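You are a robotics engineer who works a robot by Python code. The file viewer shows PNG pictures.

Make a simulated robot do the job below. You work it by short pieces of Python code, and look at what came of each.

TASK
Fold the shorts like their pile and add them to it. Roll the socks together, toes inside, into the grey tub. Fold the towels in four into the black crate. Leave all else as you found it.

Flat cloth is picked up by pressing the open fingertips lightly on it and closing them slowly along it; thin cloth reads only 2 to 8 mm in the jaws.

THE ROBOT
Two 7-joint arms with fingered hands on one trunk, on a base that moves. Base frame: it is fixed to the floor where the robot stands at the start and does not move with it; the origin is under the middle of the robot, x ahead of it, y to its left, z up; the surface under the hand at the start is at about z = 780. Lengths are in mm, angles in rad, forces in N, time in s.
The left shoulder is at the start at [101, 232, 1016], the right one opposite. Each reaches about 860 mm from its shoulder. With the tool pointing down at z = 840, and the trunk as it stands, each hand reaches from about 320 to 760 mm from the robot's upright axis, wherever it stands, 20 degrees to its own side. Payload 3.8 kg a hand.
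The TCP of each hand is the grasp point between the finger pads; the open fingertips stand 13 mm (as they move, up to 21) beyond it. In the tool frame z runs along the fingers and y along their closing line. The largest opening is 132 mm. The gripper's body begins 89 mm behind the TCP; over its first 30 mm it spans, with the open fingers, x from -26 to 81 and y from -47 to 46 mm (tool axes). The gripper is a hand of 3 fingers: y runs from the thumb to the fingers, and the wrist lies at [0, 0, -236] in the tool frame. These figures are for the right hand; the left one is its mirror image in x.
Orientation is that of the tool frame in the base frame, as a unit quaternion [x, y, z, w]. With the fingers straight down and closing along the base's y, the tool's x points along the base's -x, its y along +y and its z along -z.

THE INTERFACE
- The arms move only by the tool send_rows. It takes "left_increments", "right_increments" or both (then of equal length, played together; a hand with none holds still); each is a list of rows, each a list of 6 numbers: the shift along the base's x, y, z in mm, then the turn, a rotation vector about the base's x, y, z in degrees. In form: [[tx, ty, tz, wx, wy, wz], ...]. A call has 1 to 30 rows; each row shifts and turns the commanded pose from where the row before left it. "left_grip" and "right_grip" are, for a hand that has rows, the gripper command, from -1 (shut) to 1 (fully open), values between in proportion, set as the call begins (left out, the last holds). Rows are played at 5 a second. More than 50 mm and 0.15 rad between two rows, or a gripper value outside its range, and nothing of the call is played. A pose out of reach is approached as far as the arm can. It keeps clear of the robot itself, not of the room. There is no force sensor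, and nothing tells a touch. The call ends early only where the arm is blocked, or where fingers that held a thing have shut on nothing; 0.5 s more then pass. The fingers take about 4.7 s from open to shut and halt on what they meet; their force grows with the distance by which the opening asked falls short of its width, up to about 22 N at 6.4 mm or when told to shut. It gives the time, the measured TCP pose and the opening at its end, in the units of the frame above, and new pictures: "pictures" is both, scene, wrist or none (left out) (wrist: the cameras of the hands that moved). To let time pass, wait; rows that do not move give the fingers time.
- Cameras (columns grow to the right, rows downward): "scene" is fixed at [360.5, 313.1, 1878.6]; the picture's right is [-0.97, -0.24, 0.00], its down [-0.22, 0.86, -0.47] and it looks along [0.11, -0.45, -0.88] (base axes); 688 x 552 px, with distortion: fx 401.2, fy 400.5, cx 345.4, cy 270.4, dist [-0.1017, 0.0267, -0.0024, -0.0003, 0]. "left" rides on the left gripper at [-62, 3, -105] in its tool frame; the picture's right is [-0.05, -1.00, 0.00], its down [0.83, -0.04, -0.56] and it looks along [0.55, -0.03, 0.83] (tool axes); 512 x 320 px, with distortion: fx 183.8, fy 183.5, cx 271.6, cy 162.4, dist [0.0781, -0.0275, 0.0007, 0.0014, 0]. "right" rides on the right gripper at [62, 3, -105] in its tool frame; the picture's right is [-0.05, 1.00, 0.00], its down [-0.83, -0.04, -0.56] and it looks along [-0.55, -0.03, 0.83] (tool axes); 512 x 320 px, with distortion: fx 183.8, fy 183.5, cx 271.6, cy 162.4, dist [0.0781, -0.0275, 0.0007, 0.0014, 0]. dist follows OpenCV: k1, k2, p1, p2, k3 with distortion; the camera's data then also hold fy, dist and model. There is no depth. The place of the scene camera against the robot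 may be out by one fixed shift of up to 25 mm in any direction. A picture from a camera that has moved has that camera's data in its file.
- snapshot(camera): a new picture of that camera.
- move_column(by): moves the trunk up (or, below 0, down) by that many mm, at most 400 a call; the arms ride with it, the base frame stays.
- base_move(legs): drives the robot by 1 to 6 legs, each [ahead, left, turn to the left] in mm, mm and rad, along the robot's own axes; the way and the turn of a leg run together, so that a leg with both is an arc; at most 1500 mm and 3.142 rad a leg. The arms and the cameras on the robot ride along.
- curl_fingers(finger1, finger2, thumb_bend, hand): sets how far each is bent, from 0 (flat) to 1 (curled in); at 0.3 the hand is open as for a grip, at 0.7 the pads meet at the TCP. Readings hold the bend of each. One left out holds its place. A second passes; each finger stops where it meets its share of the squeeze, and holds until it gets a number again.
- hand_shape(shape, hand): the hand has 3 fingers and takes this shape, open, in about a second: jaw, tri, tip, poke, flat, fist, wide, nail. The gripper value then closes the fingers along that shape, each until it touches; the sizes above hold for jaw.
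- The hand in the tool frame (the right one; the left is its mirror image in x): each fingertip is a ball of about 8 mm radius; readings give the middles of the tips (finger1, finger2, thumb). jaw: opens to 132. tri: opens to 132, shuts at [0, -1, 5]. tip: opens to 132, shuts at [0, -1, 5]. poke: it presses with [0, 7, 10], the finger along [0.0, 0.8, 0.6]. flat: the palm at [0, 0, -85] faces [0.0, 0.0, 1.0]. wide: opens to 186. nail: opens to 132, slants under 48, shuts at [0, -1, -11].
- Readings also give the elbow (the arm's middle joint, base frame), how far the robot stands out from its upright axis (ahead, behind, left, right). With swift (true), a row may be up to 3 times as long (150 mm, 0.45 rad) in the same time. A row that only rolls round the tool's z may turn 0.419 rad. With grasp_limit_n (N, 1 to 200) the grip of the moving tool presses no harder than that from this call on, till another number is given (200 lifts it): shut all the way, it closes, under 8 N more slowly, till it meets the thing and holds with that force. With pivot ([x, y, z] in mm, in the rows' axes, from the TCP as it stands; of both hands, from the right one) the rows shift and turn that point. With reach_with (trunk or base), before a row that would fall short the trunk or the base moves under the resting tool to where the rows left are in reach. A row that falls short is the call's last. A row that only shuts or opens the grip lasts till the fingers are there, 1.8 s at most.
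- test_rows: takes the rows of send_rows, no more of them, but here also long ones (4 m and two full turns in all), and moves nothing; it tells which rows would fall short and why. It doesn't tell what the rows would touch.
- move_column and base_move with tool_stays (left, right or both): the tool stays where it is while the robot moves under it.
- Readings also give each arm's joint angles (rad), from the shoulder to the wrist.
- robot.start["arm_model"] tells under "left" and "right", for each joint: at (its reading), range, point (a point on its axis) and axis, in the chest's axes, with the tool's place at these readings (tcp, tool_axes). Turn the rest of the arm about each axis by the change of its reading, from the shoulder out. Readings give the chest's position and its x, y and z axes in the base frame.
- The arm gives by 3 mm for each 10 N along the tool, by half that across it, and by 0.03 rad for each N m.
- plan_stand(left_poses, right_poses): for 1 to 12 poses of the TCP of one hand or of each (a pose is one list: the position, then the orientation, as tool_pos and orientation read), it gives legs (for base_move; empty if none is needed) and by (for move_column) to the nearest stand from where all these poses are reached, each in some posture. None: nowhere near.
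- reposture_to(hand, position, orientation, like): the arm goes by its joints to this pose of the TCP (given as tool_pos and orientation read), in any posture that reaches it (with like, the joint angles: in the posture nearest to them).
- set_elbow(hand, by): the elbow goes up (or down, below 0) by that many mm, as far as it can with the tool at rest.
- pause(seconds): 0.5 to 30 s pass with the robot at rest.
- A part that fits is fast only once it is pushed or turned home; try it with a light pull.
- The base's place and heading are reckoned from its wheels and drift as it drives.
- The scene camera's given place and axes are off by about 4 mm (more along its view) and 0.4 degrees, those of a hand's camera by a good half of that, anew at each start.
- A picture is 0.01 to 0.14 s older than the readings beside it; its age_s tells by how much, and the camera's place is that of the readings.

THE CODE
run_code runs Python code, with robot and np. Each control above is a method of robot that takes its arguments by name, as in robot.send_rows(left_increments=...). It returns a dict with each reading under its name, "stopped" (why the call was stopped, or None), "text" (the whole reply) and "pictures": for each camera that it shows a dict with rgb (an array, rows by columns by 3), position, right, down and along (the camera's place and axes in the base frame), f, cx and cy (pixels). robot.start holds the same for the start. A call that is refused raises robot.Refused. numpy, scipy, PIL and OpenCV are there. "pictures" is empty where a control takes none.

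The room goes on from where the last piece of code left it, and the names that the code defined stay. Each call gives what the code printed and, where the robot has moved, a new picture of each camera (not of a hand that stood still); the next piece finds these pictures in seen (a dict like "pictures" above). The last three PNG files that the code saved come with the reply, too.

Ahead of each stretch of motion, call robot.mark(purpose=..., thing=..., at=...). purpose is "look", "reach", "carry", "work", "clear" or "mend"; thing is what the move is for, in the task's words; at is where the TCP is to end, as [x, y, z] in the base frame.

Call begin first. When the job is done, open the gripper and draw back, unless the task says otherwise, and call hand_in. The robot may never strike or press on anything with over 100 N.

Request:
begin()

```text
The code runs in /workdir/runs/start0.
clock: 0.0
left_tool_pos: [510.8, 169.9, 953.3]
left_orientation: [-0.003, 1.0, 0.001, -0.003]
left_width: 132.0
left_shape: jaw
left_bend: [0.3, 0.3, 0.3]
left_fingertips: [[-11.7, 74.1, 5.0], [11.9, 74.3, 5.2], [-0.1, -75.0, 4.2]]
left_joint angles: [2.45, 1.222, -1.452, 1.716, -1.162, 1.702, -0.518]
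left_elbow: [341.1, 410.0, 1139.9]
right_tool_pos: [398.2, -186.9, 1004.4]
right_orientation: [-0.002, 1.0, 0.004, -0.001]
right_width: 132.0
right_shape: jaw
right_bend: [0.3, 0.3, 0.3]
right_fingertips: [[11.9, 74.3, 5.0], [-11.3, 74.3, 4.7], [0.8, -74.0, 4.3]]
right_joint angles: [2.667, 1.428, -1.449, 2.044, 2.197, -1.745, -0.34]
right_elbow: [279.8, -454.0, 1169.9]
trunk travel left (down, up): [-303.0, 179.0]
robot x, y, heading: [-2.6, 0.8, 0.002]
stands out: [600.0, 290.0, 480.0, 520.0]
chest position: [54.6, 0.2, 1004.4]
chest axes: [[0.8449, 0.0, -0.535], [0.0, 1.0, 0.0], [0.535, 0.0, 0.8449]]
at 0 s; pictures: scene, right, left
```

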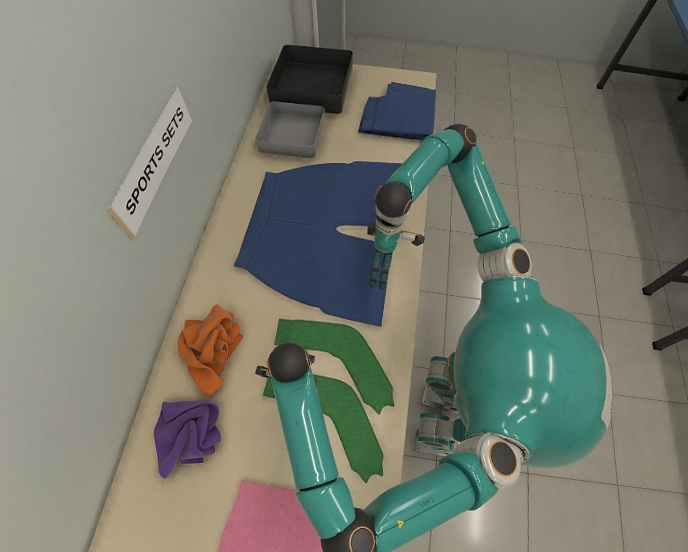

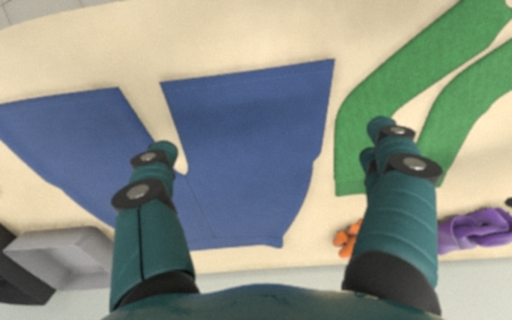

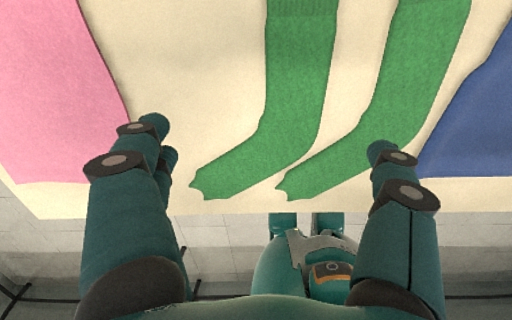

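```python
import cv2, json
from PIL import Image
print(robot.start.keys())
for k,v in robot.start.items():
    if k not in ('pictures',):
        print(k, str(v)[:1500])
for k,v in robot.start['pictures'].items():
    print(k,{a:(b if a!='rgb' else b.shape) for a,b in v.items()})
im=robot.start['pictures']['scene']['rgb']
Image.fromarray(im).resize((688*2,552*2),Image.LANCZOS).save('s.png')
```

```text
dict_keys(['stopped', 'text', 'clock', 'left_tool_pos', 'left_orientation', 'left_width', 'left_shape', 'left_bend', 'left_fingertips', 'left_joint angles', 'left_elbow', 'right_tool_pos', 'right_orientation', 'right_width', 'right_shape', 'right_bend', 'right_fingertips', 'right_joint angles', 'right_elbow', 'trunk travel left (down, up)', 'robot x, y, heading', 'stands out', 'chest position', 'chest axes', 'pictures', 'arm_model'])
stopped None
text clock: 0.0
left_tool_pos: [510.8, 169.9, 953.3]
left_orientation: [-0.003, 1.0, 0.001, -0.003]
left_width: 132.0
left_shape: jaw
left_bend: [0.3, 0.3, 0.3]
left_fingertips: [[-11.7, 74.1, 5.0], [11.9, 74.3, 5.2], [-0.1, -75.0, 4.2]]
left_joint angles: [2.45, 1.222, -1.452, 1.716, -1.162, 1.702, -0.518]
left_elbow: [341.1, 410.0, 1139.9]
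right_tool_pos: [398.2, -186.9, 1004.4]
right_orientation: [-0.002, 1.0, 0.004, -0.001]
right_width: 132.0
right_shape: jaw
right_bend: [0.3, 0.3, 0.3]
right_fingertips: [[11.9, 74.3, 5.0], [-11.3, 74.3, 4.7], [0.8, -74.0, 4.3]]
right_joint angles: [2.667, 1.428, -1.449, 2.044, 2.197, -1.745, -0.34]
right_elbow: [279.8, -454.0, 1169.9]
trunk travel left (down, up): [-303.0, 179.0]
robot x, y, heading: [-2.6, 0.8, 0.002]
stands out: [600.0, 290.0, 480.0, 520.0]
chest position: [54.6, 0.2, 1004.4]
chest axes: [[0.8449, 0.0, -0.535], [0.0, 1.0, 0.0], [0.535, 0.0, 0.8449]]
clock 0.0
left_tool_pos [510.8, 169.9, 953.3]
left_orientation [-0.003, 1.0, 0.001, -0.003]
left_width 132.0
left_shape jaw
left_bend [0.3, 0.3, 0.3]
left_fingertips [[-11.7, 74.1, 5.0], [11.9, 74.3, 5.2], [-0.1, -75.0, 4.2]]
left_joint angles [2.45, 1.222, -1.452, 1.716, -1.162, 1.702, -0.518]
left_elbow [341.1, 410.0, 1139.9]
right_tool_pos [398.2, -186.9, 1004.4]
right_orientation [-0.002, 1.0, 0.004, -0.001]
right_width 132.0
right_shape jaw
right_bend [0.3, 0.3, 0.3]
right_fingertips [[11.9, 74.3, 5.0], [-11.3, 74.3, 4.7], [0.8, -74.0, 4.3]]
right_joint angles [2.667, 1.428, -1.449, 2.044, 2.197, -1.745, -0.34]
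right_elbow [279.8, -454.0, 1169.9]
trunk travel left (down, up) [-303.0, 179.0]
robot x, y, heading [-2.6, 0.8, 0.002]
stands out [600.0, 290.0, 480.0, 520.0]
chest position [54.6, 0.2, 1004.4]
chest axes [[0.8449, 0.0, -0.535], [0.0, 1.0, 0.0], [0.535, 0.0, 0.8449]]
arm_model {'left': {'at': [2.45027, 1.22121, -1.45159, 1.71618, -1.16152, 1.7017, -0.51766], 'range': [[-1.15192, 2.96706], [-0.40143, 2.56563], [-2.56563, 2.56563], [0.03491, 2.51327], [-2.86234, 2.86234], [-2.00713, 2.00713], [-3.00197, 3.00197]], 'point': [[20.0, 173.9, 0.0], [33.0, 232.2, 34.5], [70.3, 292.5, 100.3], [169.5, 410.1, 268.0], [216.1, 343.3, 325.5], [287.4, 169.6, 401.1], [316.6, 169.7, 354.4]], 'axis': [[0.0, -0.9553, -0.2955], [-0.7704, -0.1884, 0.609], [-0.3856, -0.623, -0.6806], [0.8253, 0.0968, -0.5563], [-0.3523, 0.8583, -0.3732], [0.7333, 0.5009, 0.4598], [-0.5306, -0.0013, 0.8476]], 'slides': [False, False, False, False, False, False, False], 'tcp': [412.8, 169.9, 200.7], 'tool_axes': [[-0.8476, -0.007, -0.5306], [-0.0066, 1.0, -0.0026], [0.5306, 0.0013, -0.8476]]}, 'right': {'at': [2.66669, 1.42785, -1.44862, 2.04343, 2.19667, -1.74481, -0.34016], 'range': [[-1.15192, 2.96706], [-0.40143, 2.56563], [-2.56563, 2.56563], [0.03491, 2.51327], [-2.86234, 2.86234], [-2.00713, 2.00713], [-3.00197, 3.00197]], 'point': [[20.0, -173.9, 0.0], [29.3, -231.5, 36.8], [48.3, -304.1, 97.9], [101.4, -454.0, 260.7], [127.7, -376.5, 317.7], [164.0, -188.7, 383.8], [193.4, -188.3, 337.3]], 'axis': [[0.0, -0.9553, 0.2955], [0.8893, -0.1351, -0.4368], [0.196, -0.7505, 0.6311], [-0.9331, 0.0553, 0.3554], [0.1794, 0.928, 0.3266], [0.7993, -0.331, 0.5015], [0.5338, 0.0079, -0.8456]], 'slides': [False, False, False, False, False, False, False], 'tcp': [290.2, -186.9, 183.9], 'tool_axes
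scene {'position': array([ 360.5,  313.1, 1878.6]), 'right': array([-0.9699, -0.2434,  0.    ]), 'down': array([-0.2151,  0.8573, -0.4678]), 'along': array([ 0.1138, -0.4537, -0.8838]), 'f': 401.2, 'cx': 345.4, 'cy': 270.4, 'fy': 400.5, 'dist': array([-0.1017,  0.0267, -0.0024, -0.0003,  0.    ]), 'model': 'radial', 'age_s': 0.102, 'rgb': (552, 688, 3)}
right {'position': array([ 336.3, -184.9, 1109. ]), 'right': array([0.0495, 0.9988, 0.0093]), 'down': array([ 0.8307, -0.0463,  0.5547]), 'along': array([ 0.5545, -0.0198, -0.832 ]), 'f': 183.8, 'cx': 271.6, 'cy': 162.4, 'fy': 183.5, 'dist': array([ 0.0781, -0.0275,  0.0007,  0.0014,  0.    ]), 'model': 'radial', 'age_s': 0.099, 'rgb': (320, 512, 3)}
left {'position': array([ 573.7,  173. , 1057.6]), 'right': array([ 0.0589, -0.9983, -0.003 ]), 'down': array([-0.8281, -0.0506,  0.5583]), 'along': array([-0.5575, -0.0305, -0.8296]), 'f': 183.8, 'cx': 271.6, 'cy': 162.4, 'fy': 183.5, 'dist': array([ 0.0781, -0.0275,  0.0007,  0.0014,  0.    ]), 'model': 'radial', 'age_s': 0.124, 'rgb': (320, 512, 3)}
at 0 s; pictures: s.png
```

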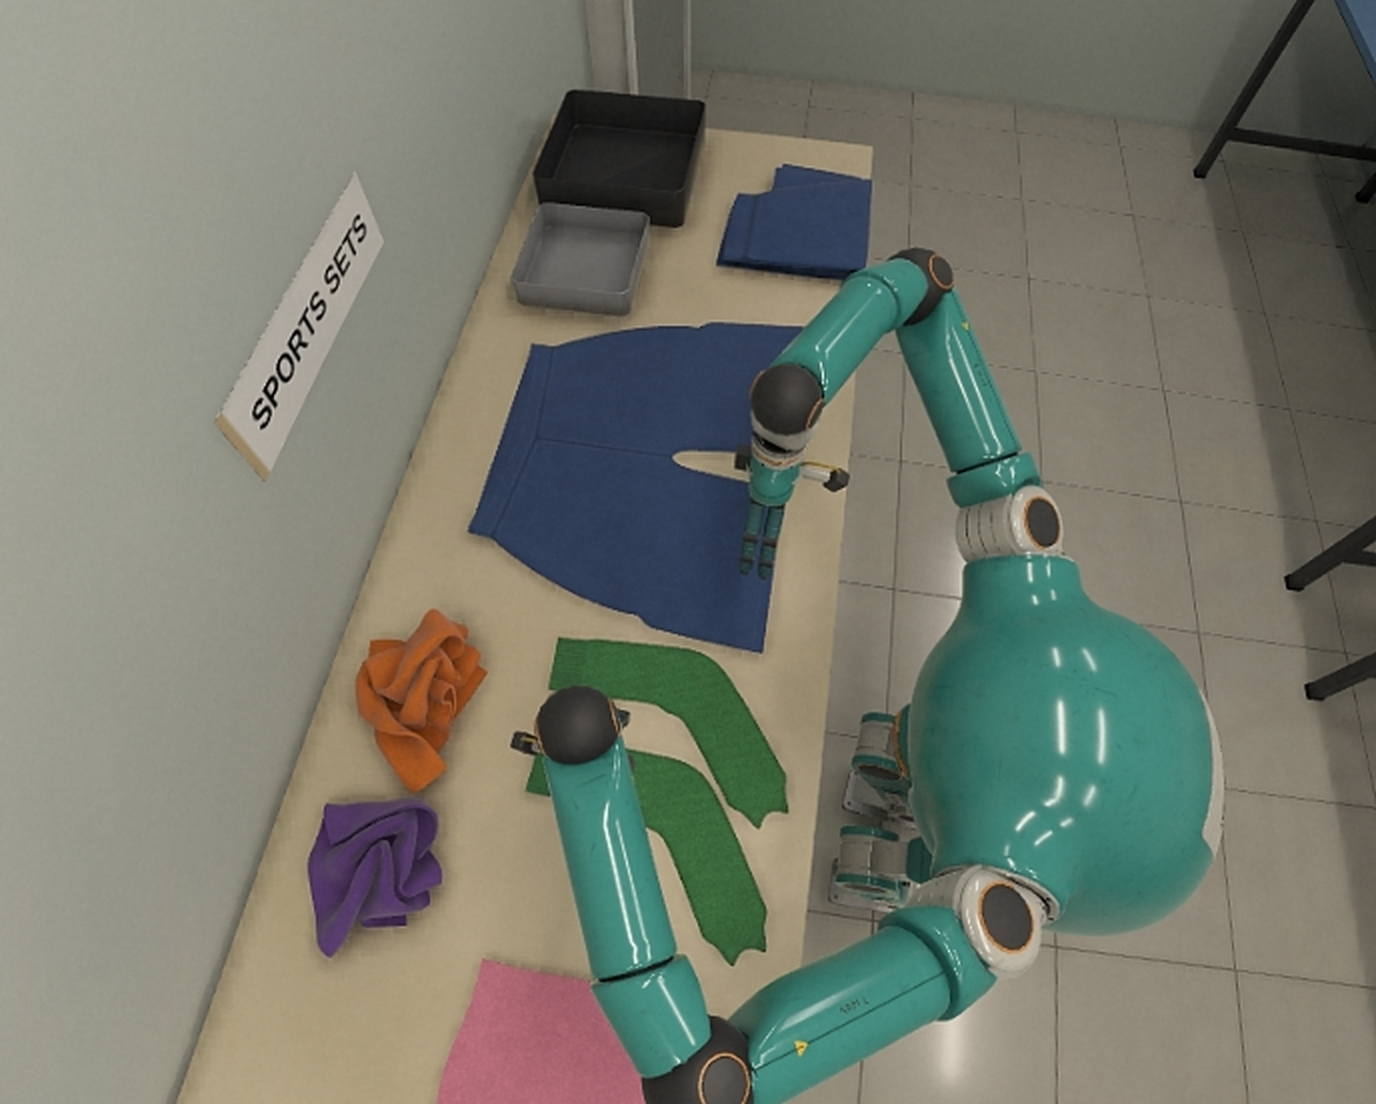

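```python
from scipy.spatial.transform import Rotation as Rot
def proj(cam,P):
    P=np.asarray(P,float); d=P-cam['position']
    x=d@cam['right']; y=d@cam['down']; z=d@cam['along']
    z=np.where(z<1,np.nan,z)
    x=x/z;y=y/z
    k1,k2,p1,p2,k3=cam['dist']; r2=x*x+y*y
    rad=1+k1*r2+k2*r2*r2+k3*r2**3
    xd=x*rad+2*p1*x*y+p2*(r2+2*x*x); yd=y*rad+p1*(r2+2*y*y)+2*p2*x*y
    u=cam['f']*xd+cam['cx']; v=cam['fy']*yd+cam['cy']
    bad=r2>3.2
    return np.stack([np.where(bad,-99,u),np.where(bad,-99,v)],-1)
def ray(cam,u,v):
    K=np.array([[cam['f'],0,cam['cx']],[0,cam['fy'],cam['cy']],[0,0,1]])
    p=cv2.undistortPointsIter(np.array([[[u,v]]],float),K,np.array(cam['dist']),None,None,(3,100,1e-9))[0,0]
    d=p[0]*cam['right']+p[1]*cam['down']+cam['along']
    return d/np.linalg.norm(d)
def bp(cam,u,v,z=780):
    d=ray(cam,u,v); return cam['position']+d*(z-cam['position'][2])/d[2]
def tri(obs):
    A=np.zeros((3,3));b=np.zeros(3)
    for cam,u,v in obs:
        d=ray(cam,u,v);M=np.eye(3)-np.outer(d,d);A+=M;b+=M@cam['position']
    p=np.linalg.solve(A,b)
    return p,[round(float(np.linalg.norm(np.cross(p-c['position'],ray(c,u,v)))),1) for c,u,v in obs]
def top(cam,x0,x1,y0,y1,s=1.0,z=780,name=None,grid=50):
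    # picture: up=+x, left=+y
    H=int((x1-x0)*s);W=int((y1-y0)*s)
    X,Y=np.meshgrid(x1-(np.arange(H)+.5)/s,y1-(np.arange(W)+.5)/s,indexing='ij')
    uv=np.nan_to_num(proj(cam,np.stack([X,Y,np.full_like(X,z)],-1)),nan=-99).astype(np.float32)
    im=cv2.remap(cam['rgb'],uv[...,0],uv[...,1],cv2.INTER_CUBIC)
    if grid:
        ov=im.copy()
        for x in range(int(np.ceil(x0/grid)*grid),int(x1),grid):
            r=int((x1-x)*s);cv2.line(ov,(0,r),(W,r),(255,255,255),1)
        for y in range(int(np.ceil(y0/grid)*grid),int(y1),grid):
            c=int((y1-y)*s);cv2.line(ov,(c,0),(c,H),(255,255,255),1)
        im=cv2.addWeighted(im,.8,ov,.2,0)
        g2=grid*2 if grid*s<60 else grid
        for x in range(int(np.ceil(x0/g2)*g2),int(x1),g2):
            cv2.putText(im,str(x),(2,int((x1-x)*s)+4),0,.4,(255,0,0),1)
        for y in range(int(np.ceil(y0/g2)*g2),int(y1),g2):
            cv2.putText(im,str(y),(int((y1-y)*s)-14,12),0,.4,(255,0,0),1)
    if name: Image.fromarray(im).save(name)
    return im
def crop(cam,u0,v0,u1,v1,k,name):
    Image.fromarray(cam['rgb'][v0:v1,u0:u1]).resize(((u1-u0)*k,(v1-v0)*k),Image.BICUBIC).save(name)
S0=robot.start['pictures']
top(S0['scene'],150,950,-1300,700,0.9,name='a.png')
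top(S0['left'],150,950,-300,1000,1,name='b.png')
crop(S0['scene'],240,30,460,180,6,'c.png')
```

```text
at 0 s; pictures: a.png, b.png, c.png
```

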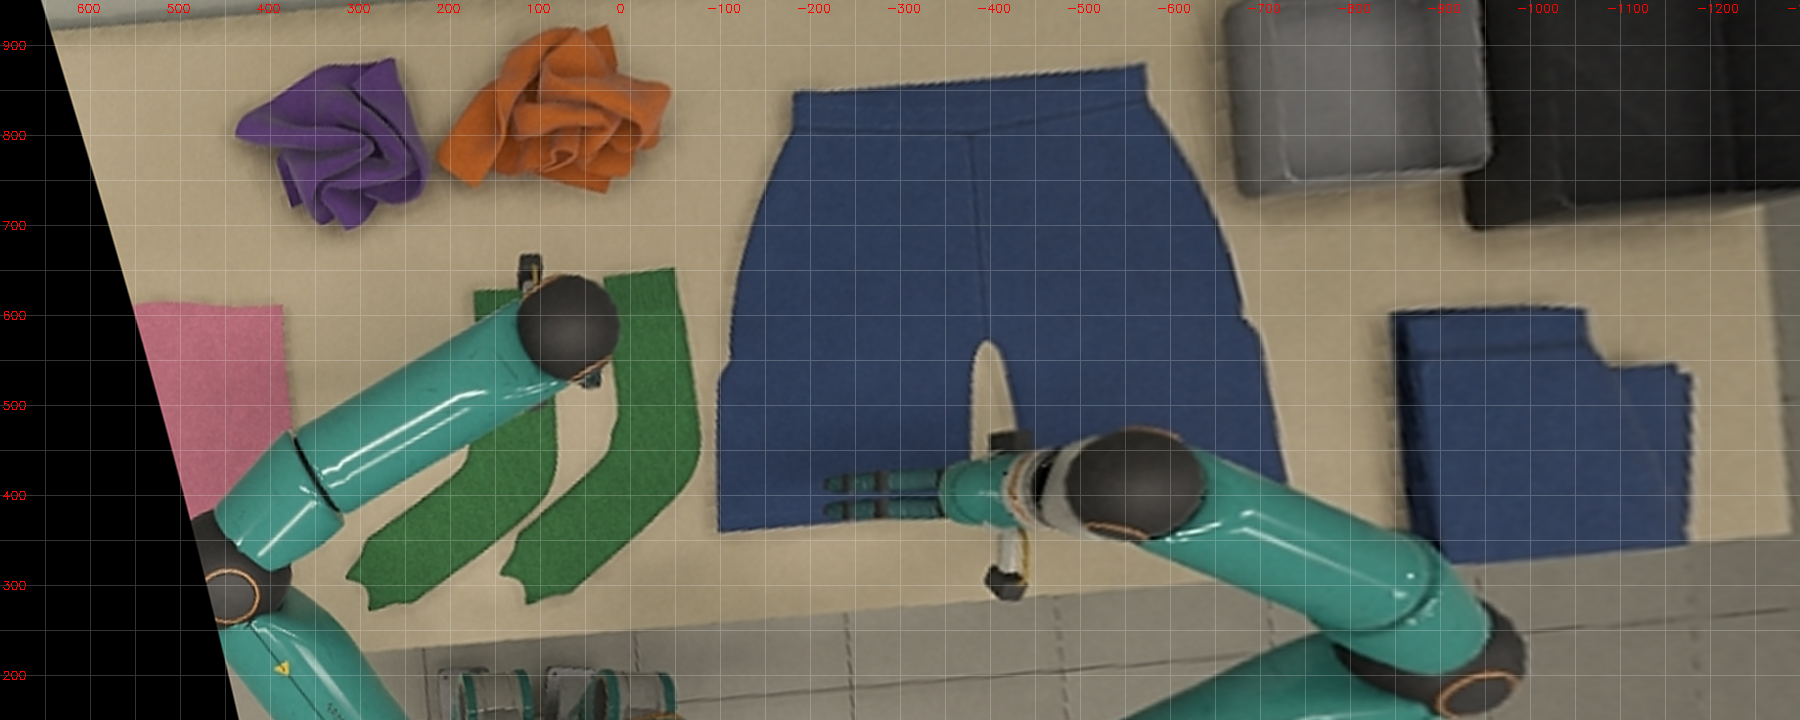

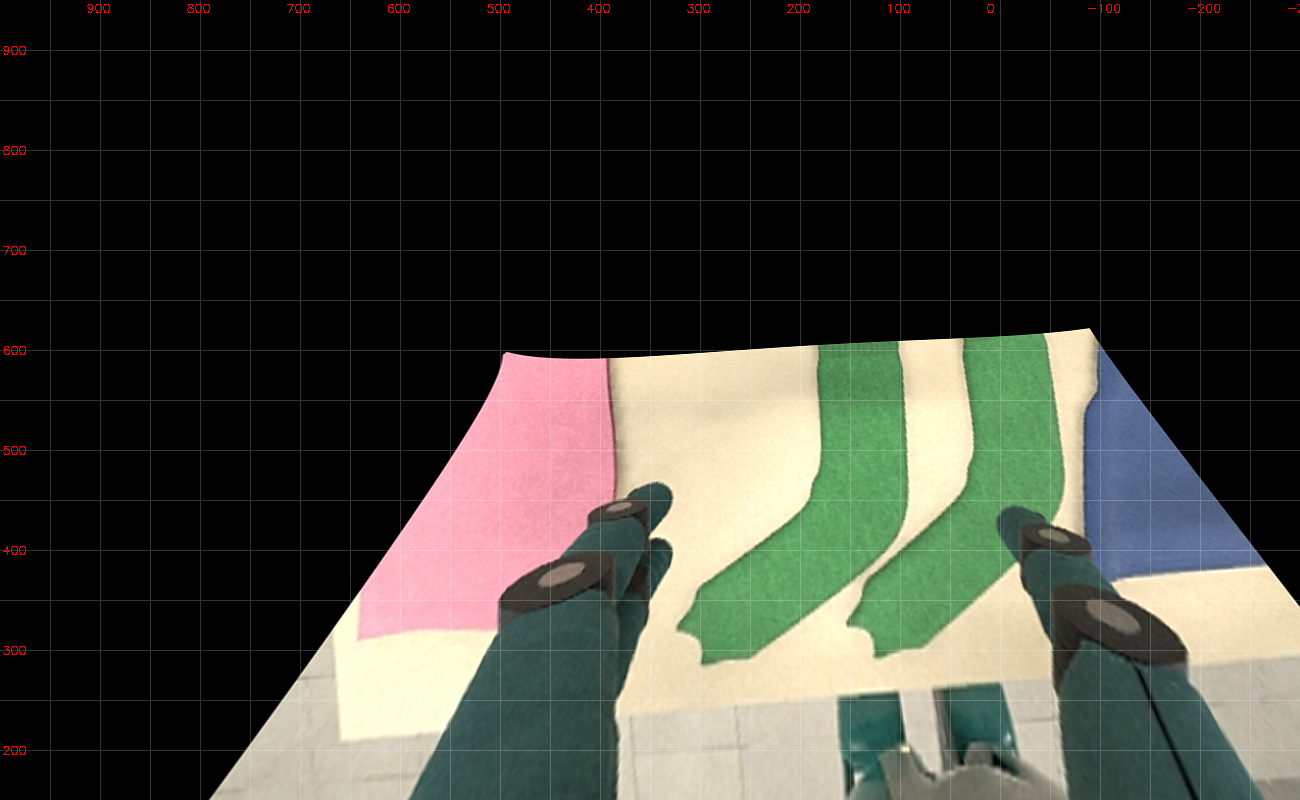

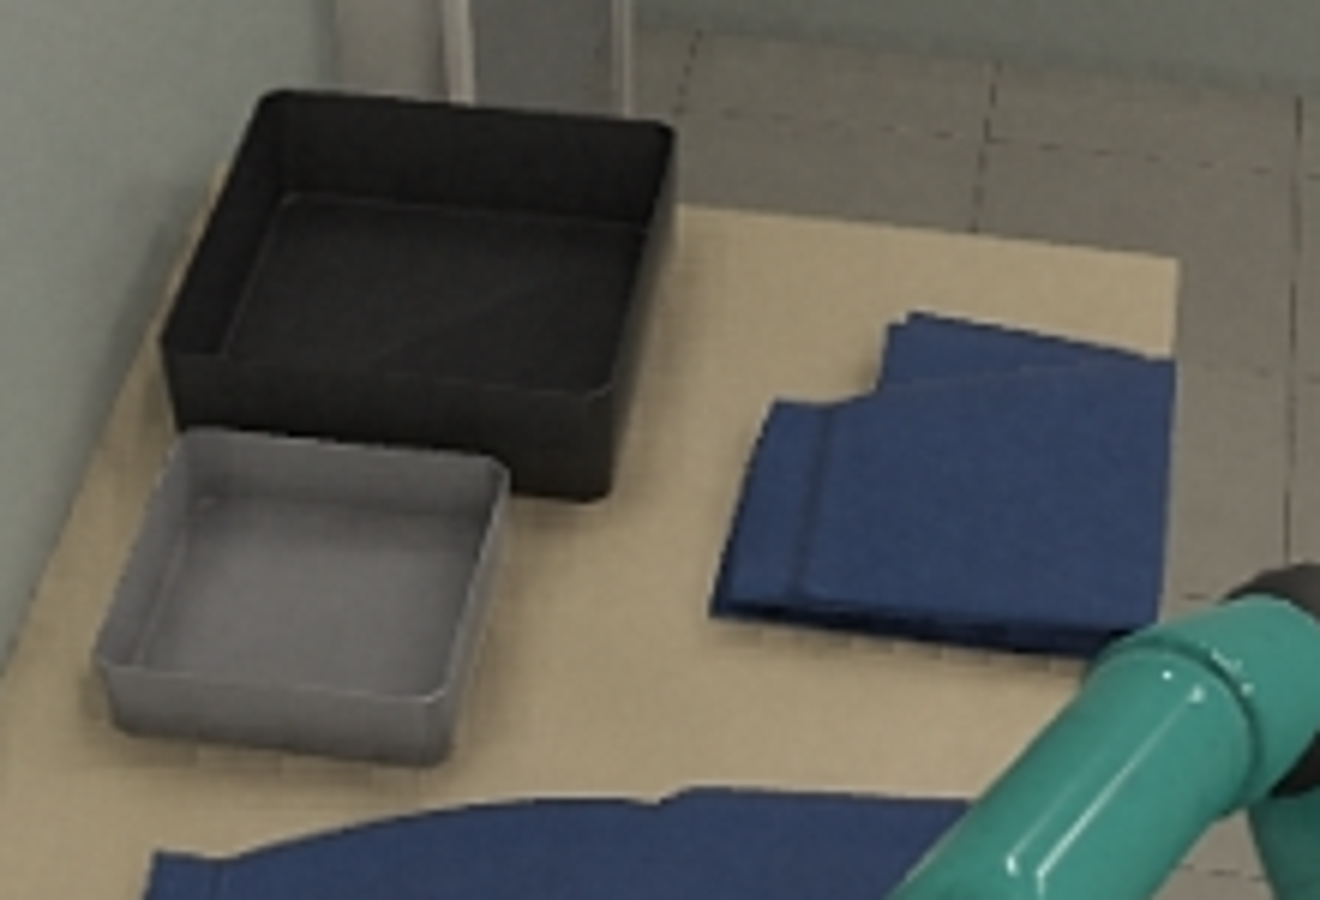

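```python
crop(S0['scene'],135,290,335,552,5,'a.png')
top(S0['right'],150,1150,-1300,500,0.9,name='b.png')
crop(S0['right'],0,0,512,320,3,'c.png')
```

```text
at 0 s; pictures: a.png, b.png, c.png
```

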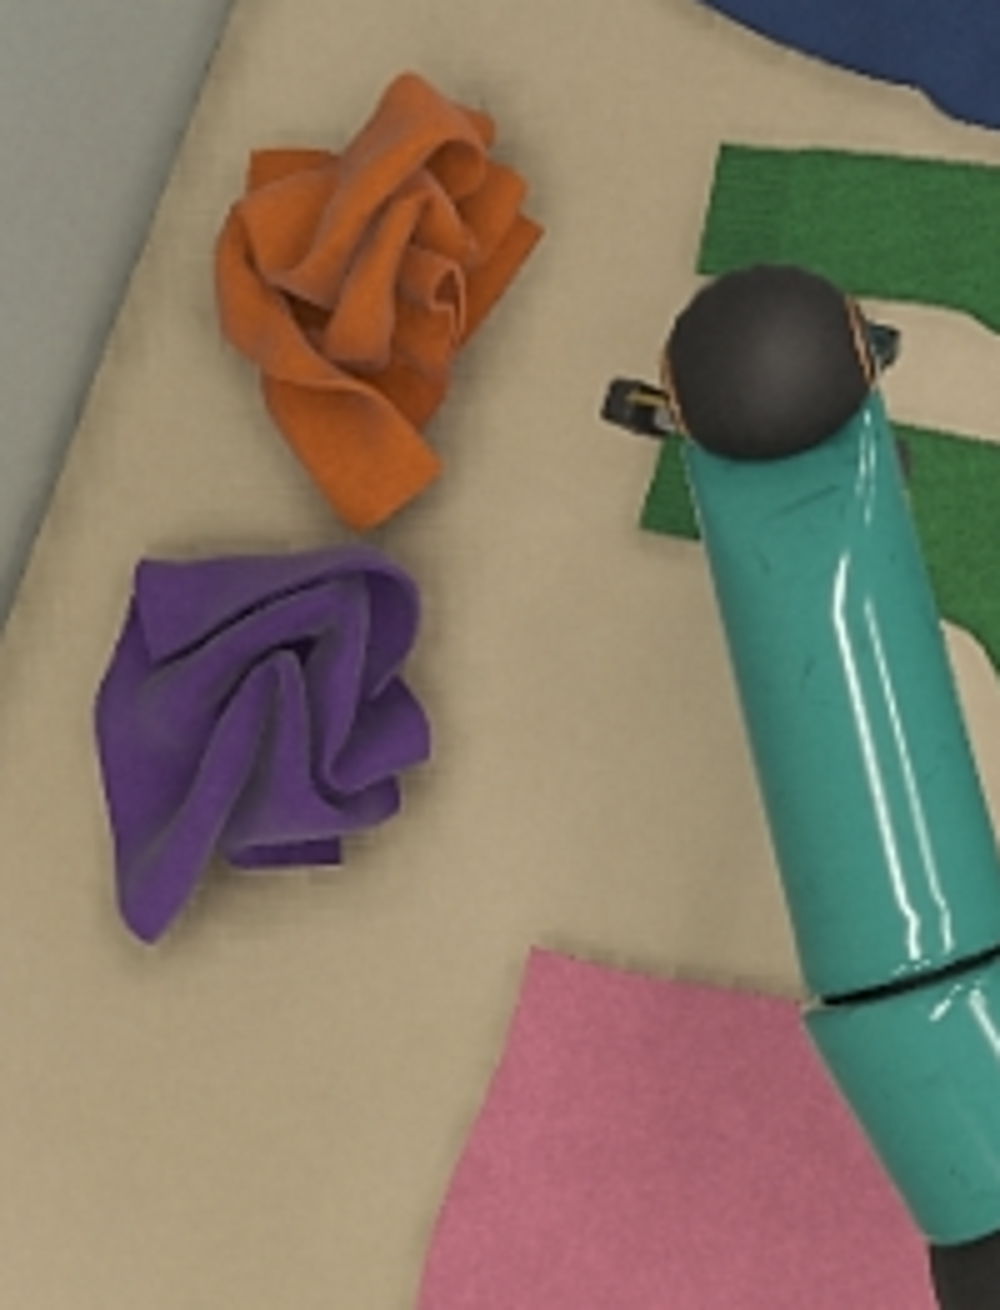

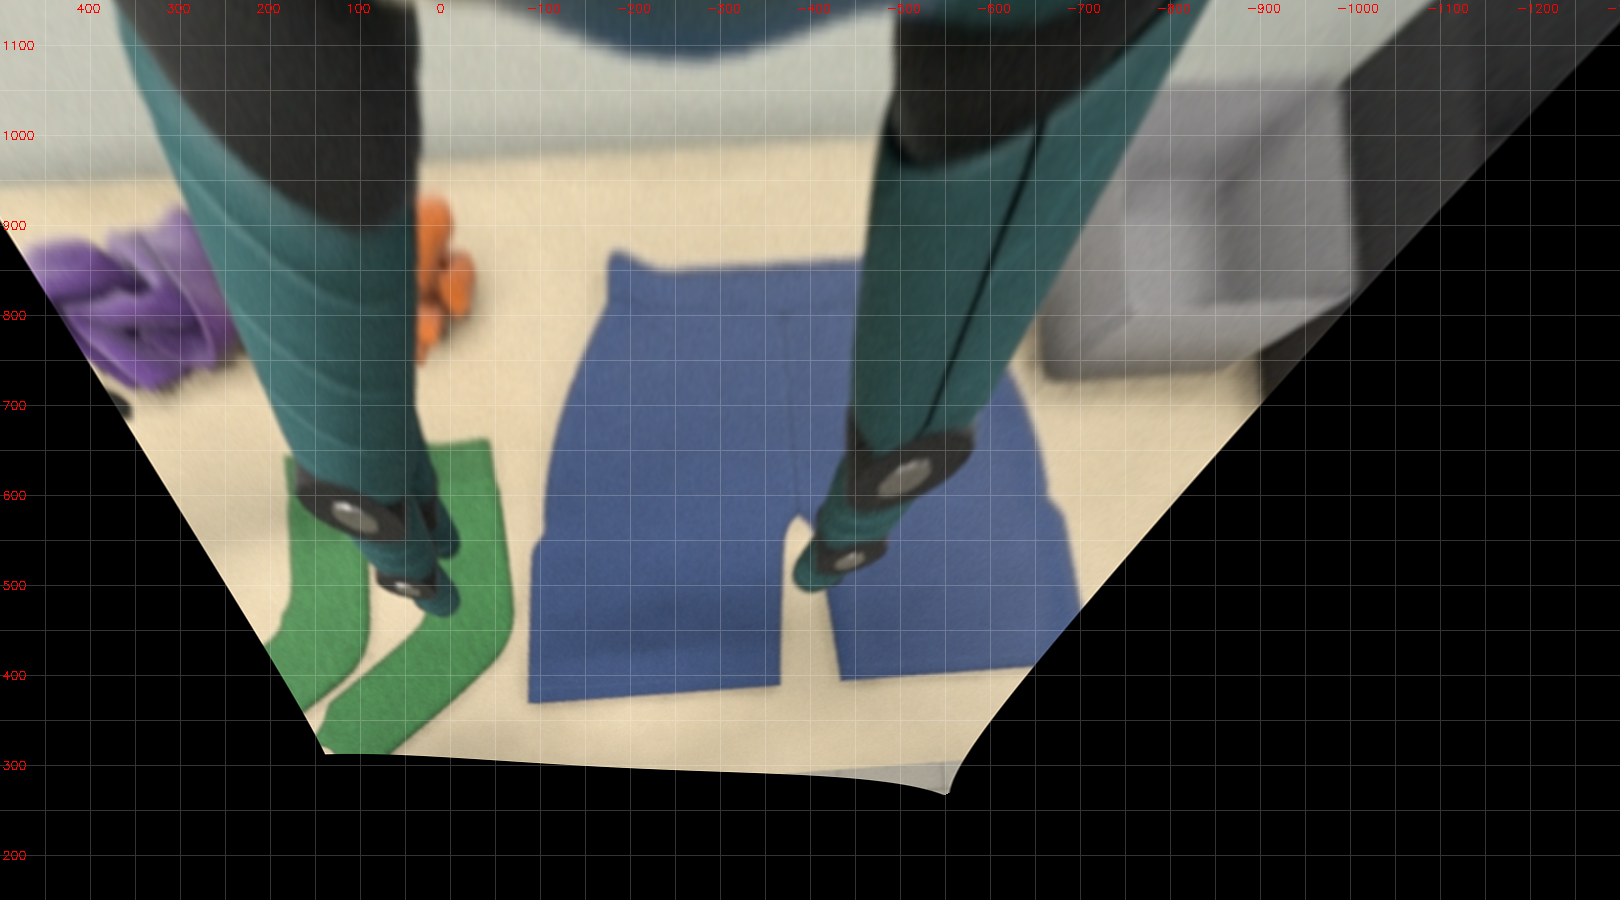

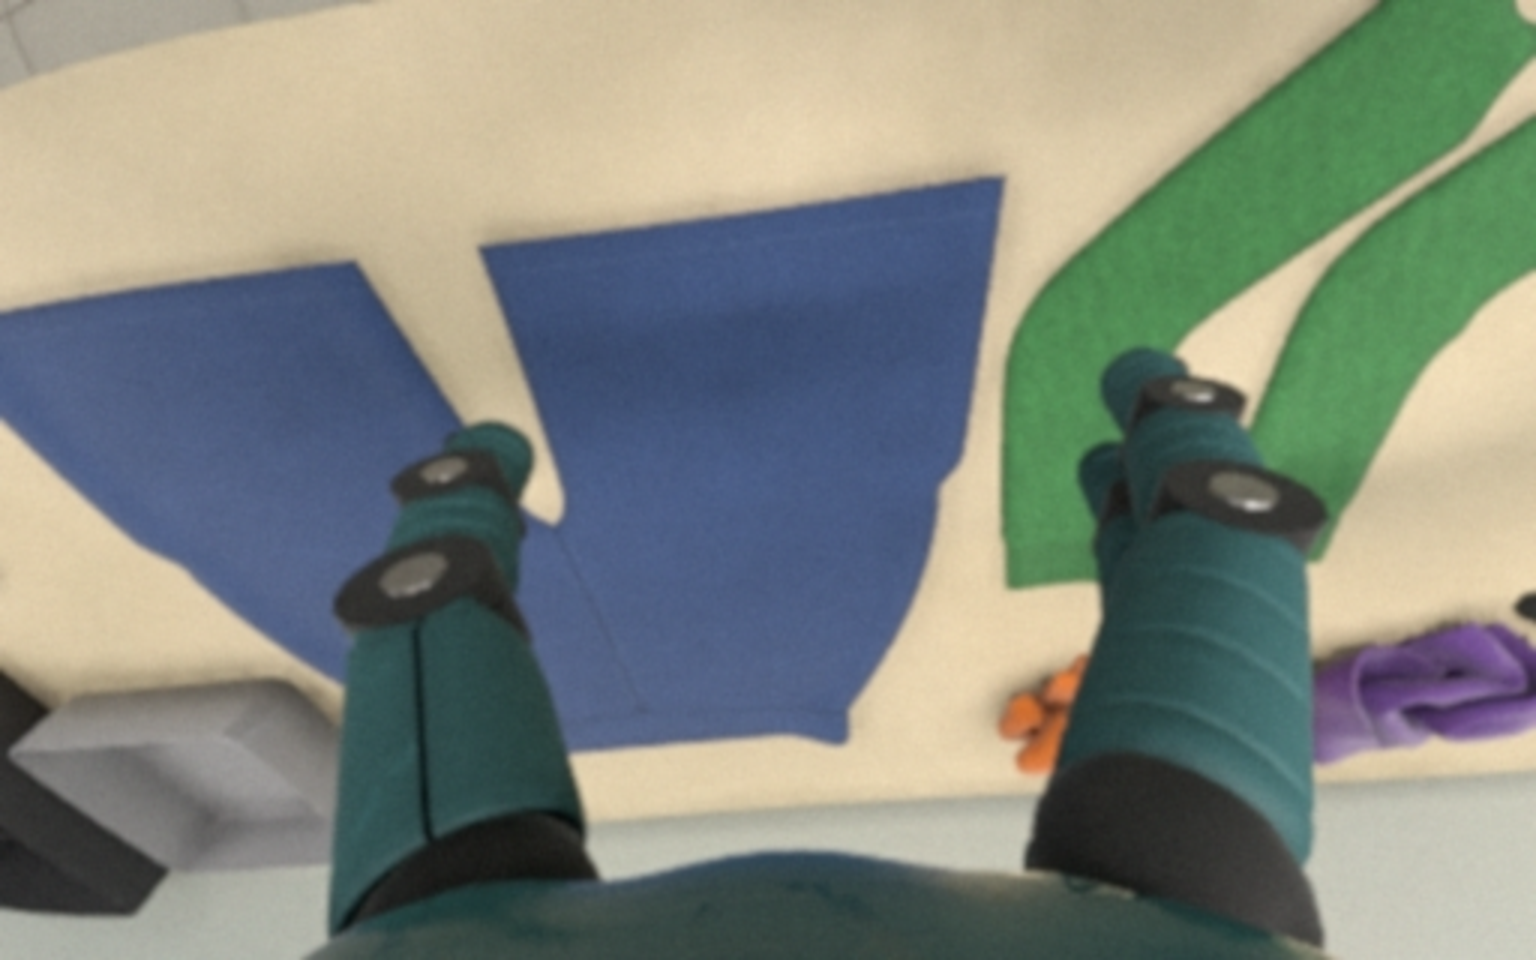

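```python
crop(S0['left'],0,0,512,320,3,'a.png')
crop(S0['scene'],390,230,630,500,5,'b.png')
print([m for m in dir(robot) if not m.startswith('_')])
for p in ([850,-180,790],[880,-570,790],[830,-1050,850]):
    r=robot.plan_stand(right_poses=[p+[0,1,0,0]]); print(p,r['text'])
print(json.dumps(robot.start['arm_model']))
```

```text
['Refused', 'start']
[850, -180, 790] legs: [[225.0, 0.0, 0.0], [0.0, 0.0, 0.262]]
by: 100.0
[880, -570, 790] legs: [[225.0, -300.0, 0.0], [0.0, 0.0, 0.524]]
by: 100.0
[830, -1050, 850] legs: [[300.0, -675.0, 0.0]]
by: 100.0
{"left": {"at": [2.45027, 1.22121, -1.45159, 1.71618, -1.16152, 1.7017, -0.51766], "range": [[-1.15192, 2.96706], [-0.40143, 2.56563], [-2.56563, 2.56563], [0.03491, 2.51327], [-2.86234, 2.86234], [-2.00713, 2.00713], [-3.00197, 3.00197]], "point": [[20.0, 173.9, 0.0], [33.0, 232.2, 34.5], [70.3, 292.5, 100.3], [169.5, 410.1, 268.0], [216.1, 343.3, 325.5], [287.4, 169.6, 401.1], [316.6, 169.7, 354.4]], "axis": [[0.0, -0.9553, -0.2955], [-0.7704, -0.1884, 0.609], [-0.3856, -0.623, -0.6806], [0.8253, 0.0968, -0.5563], [-0.3523, 0.8583, -0.3732], [0.7333, 0.5009, 0.4598], [-0.5306, -0.0013, 0.8476]], "slides": [false, false, false, false, false, false, false], "tcp": [412.8, 169.9, 200.7], "tool_axes": [[-0.8476, -0.007, -0.5306], [-0.0066, 1.0, -0.0026], [0.5306, 0.0013, -0.8476]]}, "right": {"at": [2.66669, 1.42785, -1.44862, 2.04343, 2.19667, -1.74481, -0.34016], "range": [[-1.15192, 2.96706], [-0.40143, 2.56563], [-2.56563, 2.56563], [0.03491, 2.51327], [-2.86234, 2.86234], [-2.00713, 2.00713], [-3.00197, 3.00197]], "point": [[20.0, -173.9, 0.0], [29.3, -231.5, 36.8], [48.3, -304.1, 97.9], [101.4, -454.0, 260.7], [127.7, -376.5, 317.7], [164.0, -188.7, 383.8], [193.4, -188.3, 337.3]], "axis": [[0.0, -0.9553, 0.2955], [0.8893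, -0.1351, -0.4368], [0.196, -0.7505, 0.6311], [-0.9331, 0.0553, 0.3554], [0.1794, 0.928, 0.3266], [0.7993, -0.331, 0.5015], [0.5338, 0.0079, -0.8456]], "slides": [false, false, false, false, false, false, false], "tcp": [290.2, -186.9, 183.9], "tool_axes": [[-0.8456, -0.0027, -0.5338], [-0.0065, 1.0, 0.0052], [0.5338, 0.0079, -0.8456]]}}
at 0 s; pictures: scene, a.png, b.png
```

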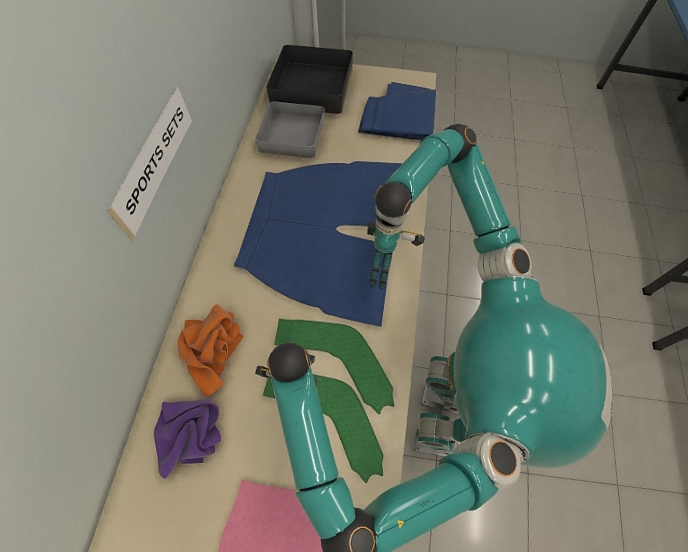

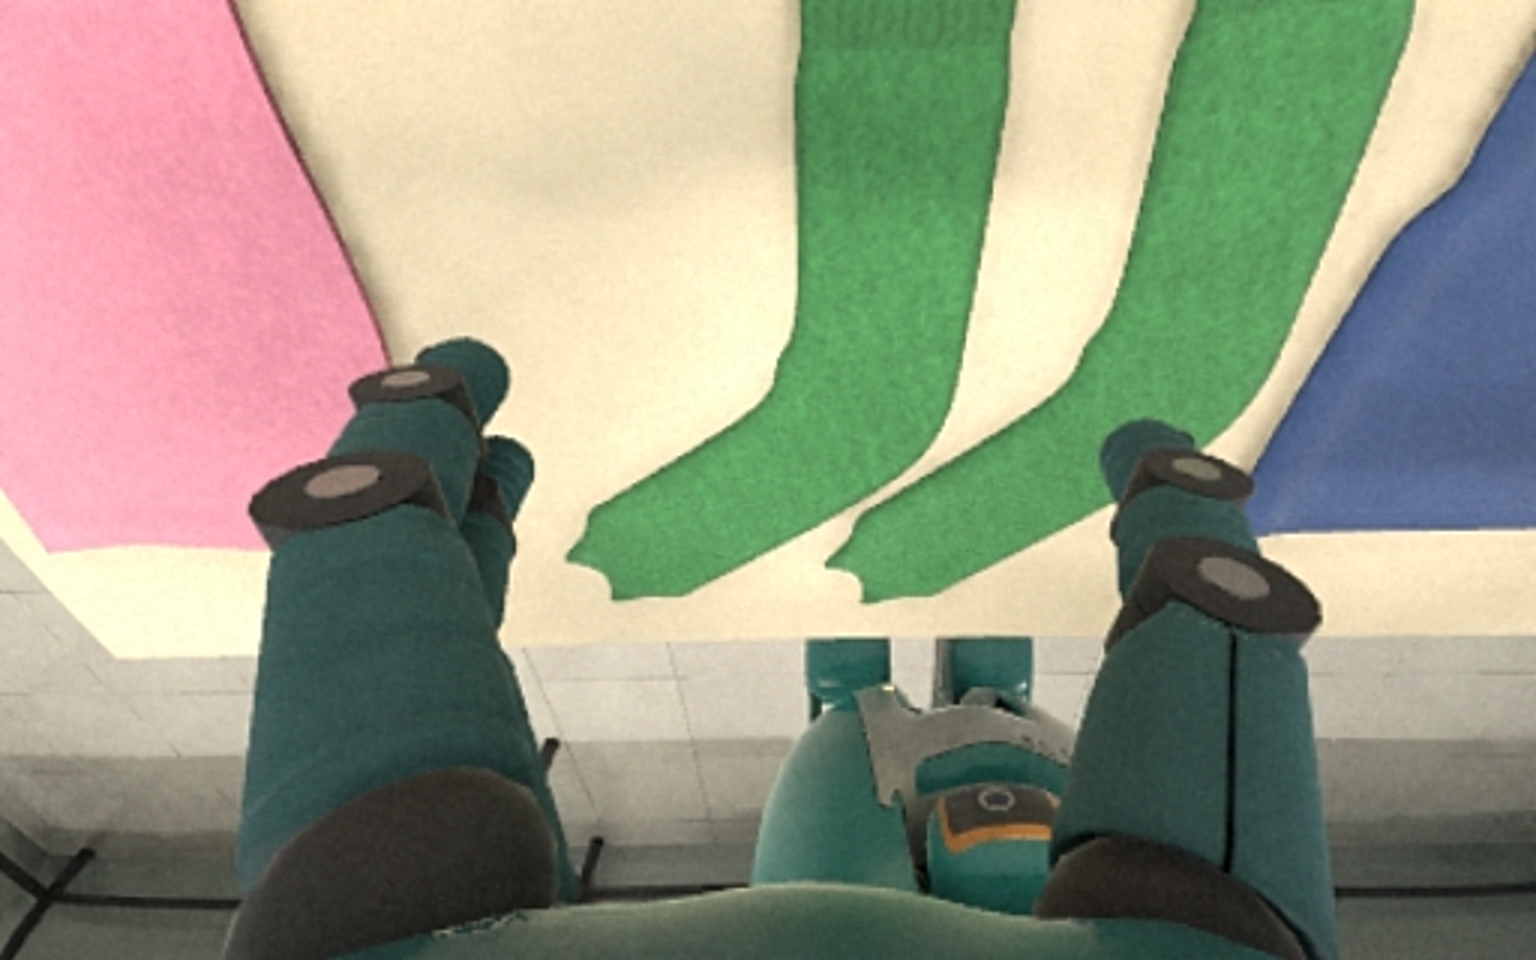

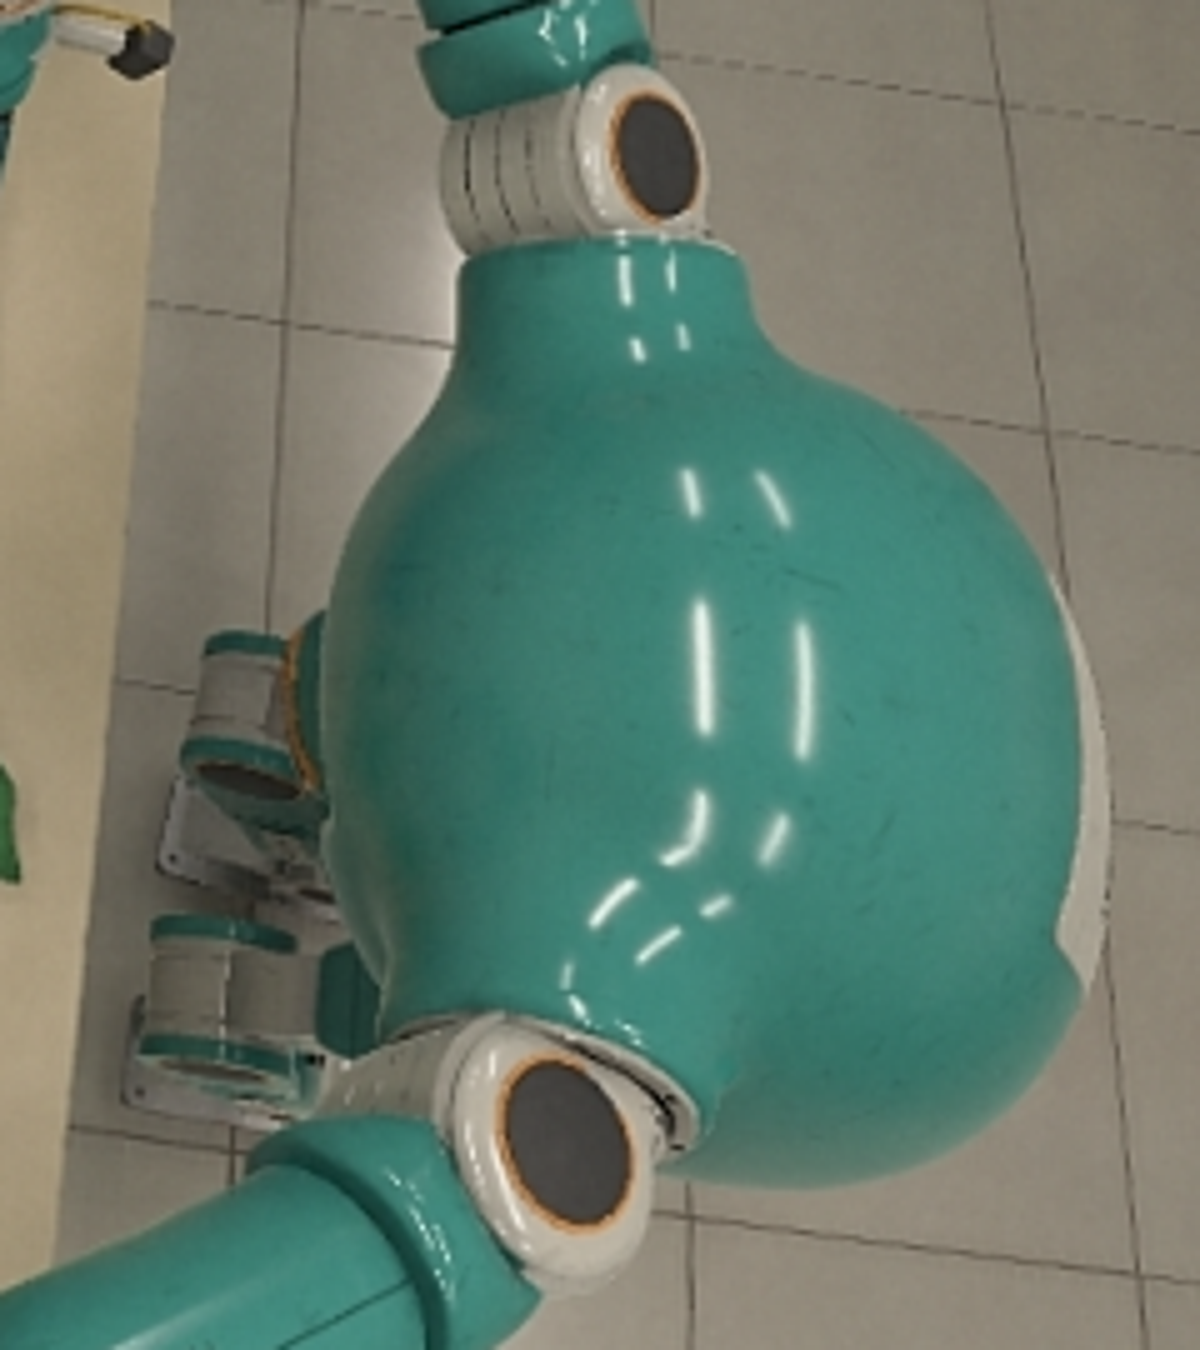

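```python
L=S0['left']
def hit_y(cam,u,v,y):
    d=ray(cam,u,v); return cam['position']+d*(y-cam['position'][1])/d[1]
for nm,(u,v) in dict(button=(995/3,800/3),plate=(985/3,705/3),orange=(1000/3,835/3),green=(990/3,760/3)).items():
    print(nm,hit_y(L,u,v,0).round())
Sc=S0['scene']
for nm,(u,v) in dict(chestfront=(390+325/5,230+720/5),back=(390+1110/5,230+800/5),button=(390+285/5,230+700/5)).items():
    print(nm,hit_y(Sc,u,v,-8).round())
print('knee L',hit_y(Sc,390+148/5,230+985/5,85).round(),'knee R',hit_y(Sc,390+190/5,230+700/5,-100).round())
print('foot',bp(Sc,390+125/5,230+1100/5,10).round(),bp(Sc,390+160/5,230+865/5,10).round())
# pile measures
for nm,(u,v) in dict(wl_top=(715,598),wl_bot=(712,615),wr=(775,400),hem_notch=(880,388),hem1=(890,325),hem2=(912,313),nr=(1175,360),nl_top=(1160,622)).items():
    print(nm,[bp(Sc,240+u/6,30+v/6,z).round() for z in (780,800)])
for nm,(u,v) in dict(t1=(1178,260),).items(): print(nm,bp(Sc,240+u/6,30+v/6).round())
AM=robot.start['arm_model']
def fk_chest(h,q):
    m=AM[h];T=np.eye(4);pts=[]
    axs=[]
    for i in range(7):
        a=np.array(m['axis'][i]);a/=np.linalg.norm(a);p=np.array(m['point'][i])
        pts.append(T[:3,:3]@p+T[:3,3]);axs.append(T[:3,:3]@a)
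        R=Rot.from_rotvec(a*(q[i]-m['at'][i])).as_matrix()
        Ti=np.eye(4);Ti[:3,:3]=R;Ti[:3,3]=p-R@p
        T=T@Ti
    Rt=Rot.from_matrix(np.array(m['tool_axes']).T).as_matrix()
    return T[:3,:3]@np.array(m['tcp'])+T[:3,3],T[:3,:3]@Rt,np.array(pts),np.array(axs)
def fk(h,q,ch):
    c,C=ch;p,R,pts,axs=fk_chest(h,q)
    return c+C@p,C@R,c+pts@C.T,axs@C.T
def chest(r): return np.array(r['chest position']),np.array(r['chest axes']).T
for h in ('left','right'):
    p,R,pts,ax=fk(h,robot.start[h+'_joint angles'],chest(robot.start));print(p.round(1),Rot.from_matrix(R).as_quat().round(3));print(pts.round())
    print(np.linalg.norm(pts[3]-pts[1]),np.linalg.norm(pts[5]-pts[3]))
```

```text
button [114.   0. 817.]
plate [151.   0. 756.]
orange [105.   0. 838.]
green [127.   0. 791.]
chestfront [130.  -8. 785.]
back [-217.   -8.  940.]
button [157.  -8. 805.]
knee L [134.  85. 322.] knee R [ 156. -100.  444.]
foot [ 92. 140.  10.] [ 97. -67.  10.]
wl_top [array([ 600., -860.,  780.]), array([ 596., -839.,  800.])]
wl_bot [array([ 598., -844.,  780.]), array([ 594., -823.,  800.])]
wr [array([  604., -1059.,   780.]), array([  599., -1034.,   800.])]
hem_notch [array([  537., -1090.,   780.]), array([  533., -1064.,   800.])]
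hem1 [array([  543., -1158.,   780.]), array([  539., -1132.,   800.])]
hem2 [array([  530., -1176.,   780.]), array([  527., -1148.,   800.])]
nr [array([  342., -1174.,   780.]), array([  343., -1147.,   800.])]
nl_top [array([ 319., -911.,  780.]), array([ 319., -889.,  800.])]
t1 [  354. -1287.   780.]
[510.9 170.6 953. ] [-0.004  1.     0.001 -0.003]
[[  71.  174.  994.]
 [ 101.  232. 1016.]
 [ 168.  293. 1052.]
 [ 341.  411. 1140.]
 [ 411.  344. 1164.]
 [ 512.  170. 1189.]
 [ 512.  170. 1134.]]
323.74191955492495 299.0967026748762
[ 398.  -186.8 1004.4] [-0.001  1.     0.004 -0.001]
[[  71. -174.  994.]
 [  99. -231. 1020.]
 [ 148. -304. 1061.]
 [ 280. -454. 1170.]
 [ 332. -376. 1204.]
 [ 398. -188. 1241.]
 [ 398. -188. 1186.]]
323.7905984687285 299.09530708082514
at 0 s; pictures: none, as the robot has not moved
```

```python
for nm,(u,v) in dict(leg1=(600,87),leg2=(645,292),leg3=(655,345)).items(): print(nm,bp(Sc,u,v,0).round())
# table edge from the scene picture
e=[bp(Sc,*p) for p in [(436.3,73.3),(422,250),(419,300),(413,380),(408,420),(403,470)]]
e=np.array(e);k=np.polyfit(e[:,1],e[:,0],1);print(e.round(),k,np.degrees(np.arctan(-k[0])))
A=np.radians(4.3); U=np.array([np.cos(A),np.sin(A),0]); V=np.array([-np.sin(A),np.cos(A),0]); Z=np.array([0,0,1.])
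O=np.array([264.,0,0])
def W(u,v,z=0): return O+u*U+v*V+z*Z
def UV(p): p=np.asarray(p,float); return np.array([(p-O)@U,(p-O)@V,p[2]])
RT=Rot.from_rotvec(A*Z)
DOWN=Rot.from_quat([0,1,0,0])
def ori(yaw=0,tu=0,tv=0):
    # yaw (deg) from table axes; tu: fingers lean toward +u, tv: fingers lean toward +v
    return RT*Rot.from_rotvec(np.radians([tv,-tu,0]))*Rot.from_rotvec(np.radians(yaw)*Z)*DOWN
from scipy.optimize import least_squares
CH0=(np.array([57.2,0,1004.4]),np.array(robot.start['chest axes']).T)
def chest_at(u,v,th):
    R=Rot.from_rotvec((A+np.radians(th))*Z).as_matrix()
    return W(u,v)+R@CH0[0],R@CH0[1]
def ik(h,p,R,ch,q0):
    lo,hi=np.array(AM[h]['range']).T
    def f(q):
        pp,RR,pts,_=fk(h,q,ch)
        return np.r_[pp-p,200*(Rot.from_matrix(RR)*R.inv()).as_rotvec(),1.0*(q-q0)]
    s=least_squares(f,np.clip(q0,lo+.031,hi-.031),bounds=(lo+.03,hi-.03))
    return s.x,np.linalg.norm(s.fun[:6]),fk(h,s.x,ch)[2]
QL=np.array(robot.start['left_joint angles']);QR=np.array(robot.start['right_joint angles'])
np.set_printoptions(suppress=True,precision=2,linewidth=150)
for st,pl,pr in [((-210,30,-50),(545,-250,800),(125,-135,800)),((-210,-300,-50),(545,-590,800),(125,-705,800))]:
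    ch=chest_at(*st)
    for h,p,R,q in (('left',pl,ori(0,12),QL),('right',pr,ori(0),QR)):
        q,e,pts=ik(h,W(*p),R,ch,q);print(h,q,round(e,1),UV(pts[1]).round(),UV(pts[3]).round(),UV(pts[5]).round())
```

```text
leg1 [ -879. -2632.     0.]
leg2 [-1010.  -915.     0.]
leg3 [-1035.  -614.    -0.]
[[  355. -1287.   780.]
 [  282.  -382.   780.]
 [  264.  -207.   780.]
 [  240.    34.   780.]
 [  234.   142.   780.]
 [  223.   265.   780.]] [-8.54588701e-02  2.45879334e+02] 4.884564631745499
left [ 2.14  1.14 -1.66  0.95 -1.46  1.36 -0.42] 0.0 [  36.  100. 1010.] [ 342.    5. 1058.] [ 496. -250. 1031.]
right [ 2.45  0.32 -1.53  1.71  1.83 -1.33 -0.57] 0.0 [-321. -199. 1016.] [ -56. -364. 1101.] [ 125. -135. 1036.]
left [ 2.14  1.1  -1.66  0.9  -1.45  1.37 -0.43] 0.0 [  36. -230. 1010.] [ 338. -337. 1055.] [ 496. -590. 1031.]
right [ 2.3   0.74 -1.58  1.57  1.8  -1.4  -1.15] 0.0 [-321. -530. 1013.] [-155. -799. 1082.] [ 125. -705. 1036.]
at 0 s; pictures: none, as the robot has not moved
```

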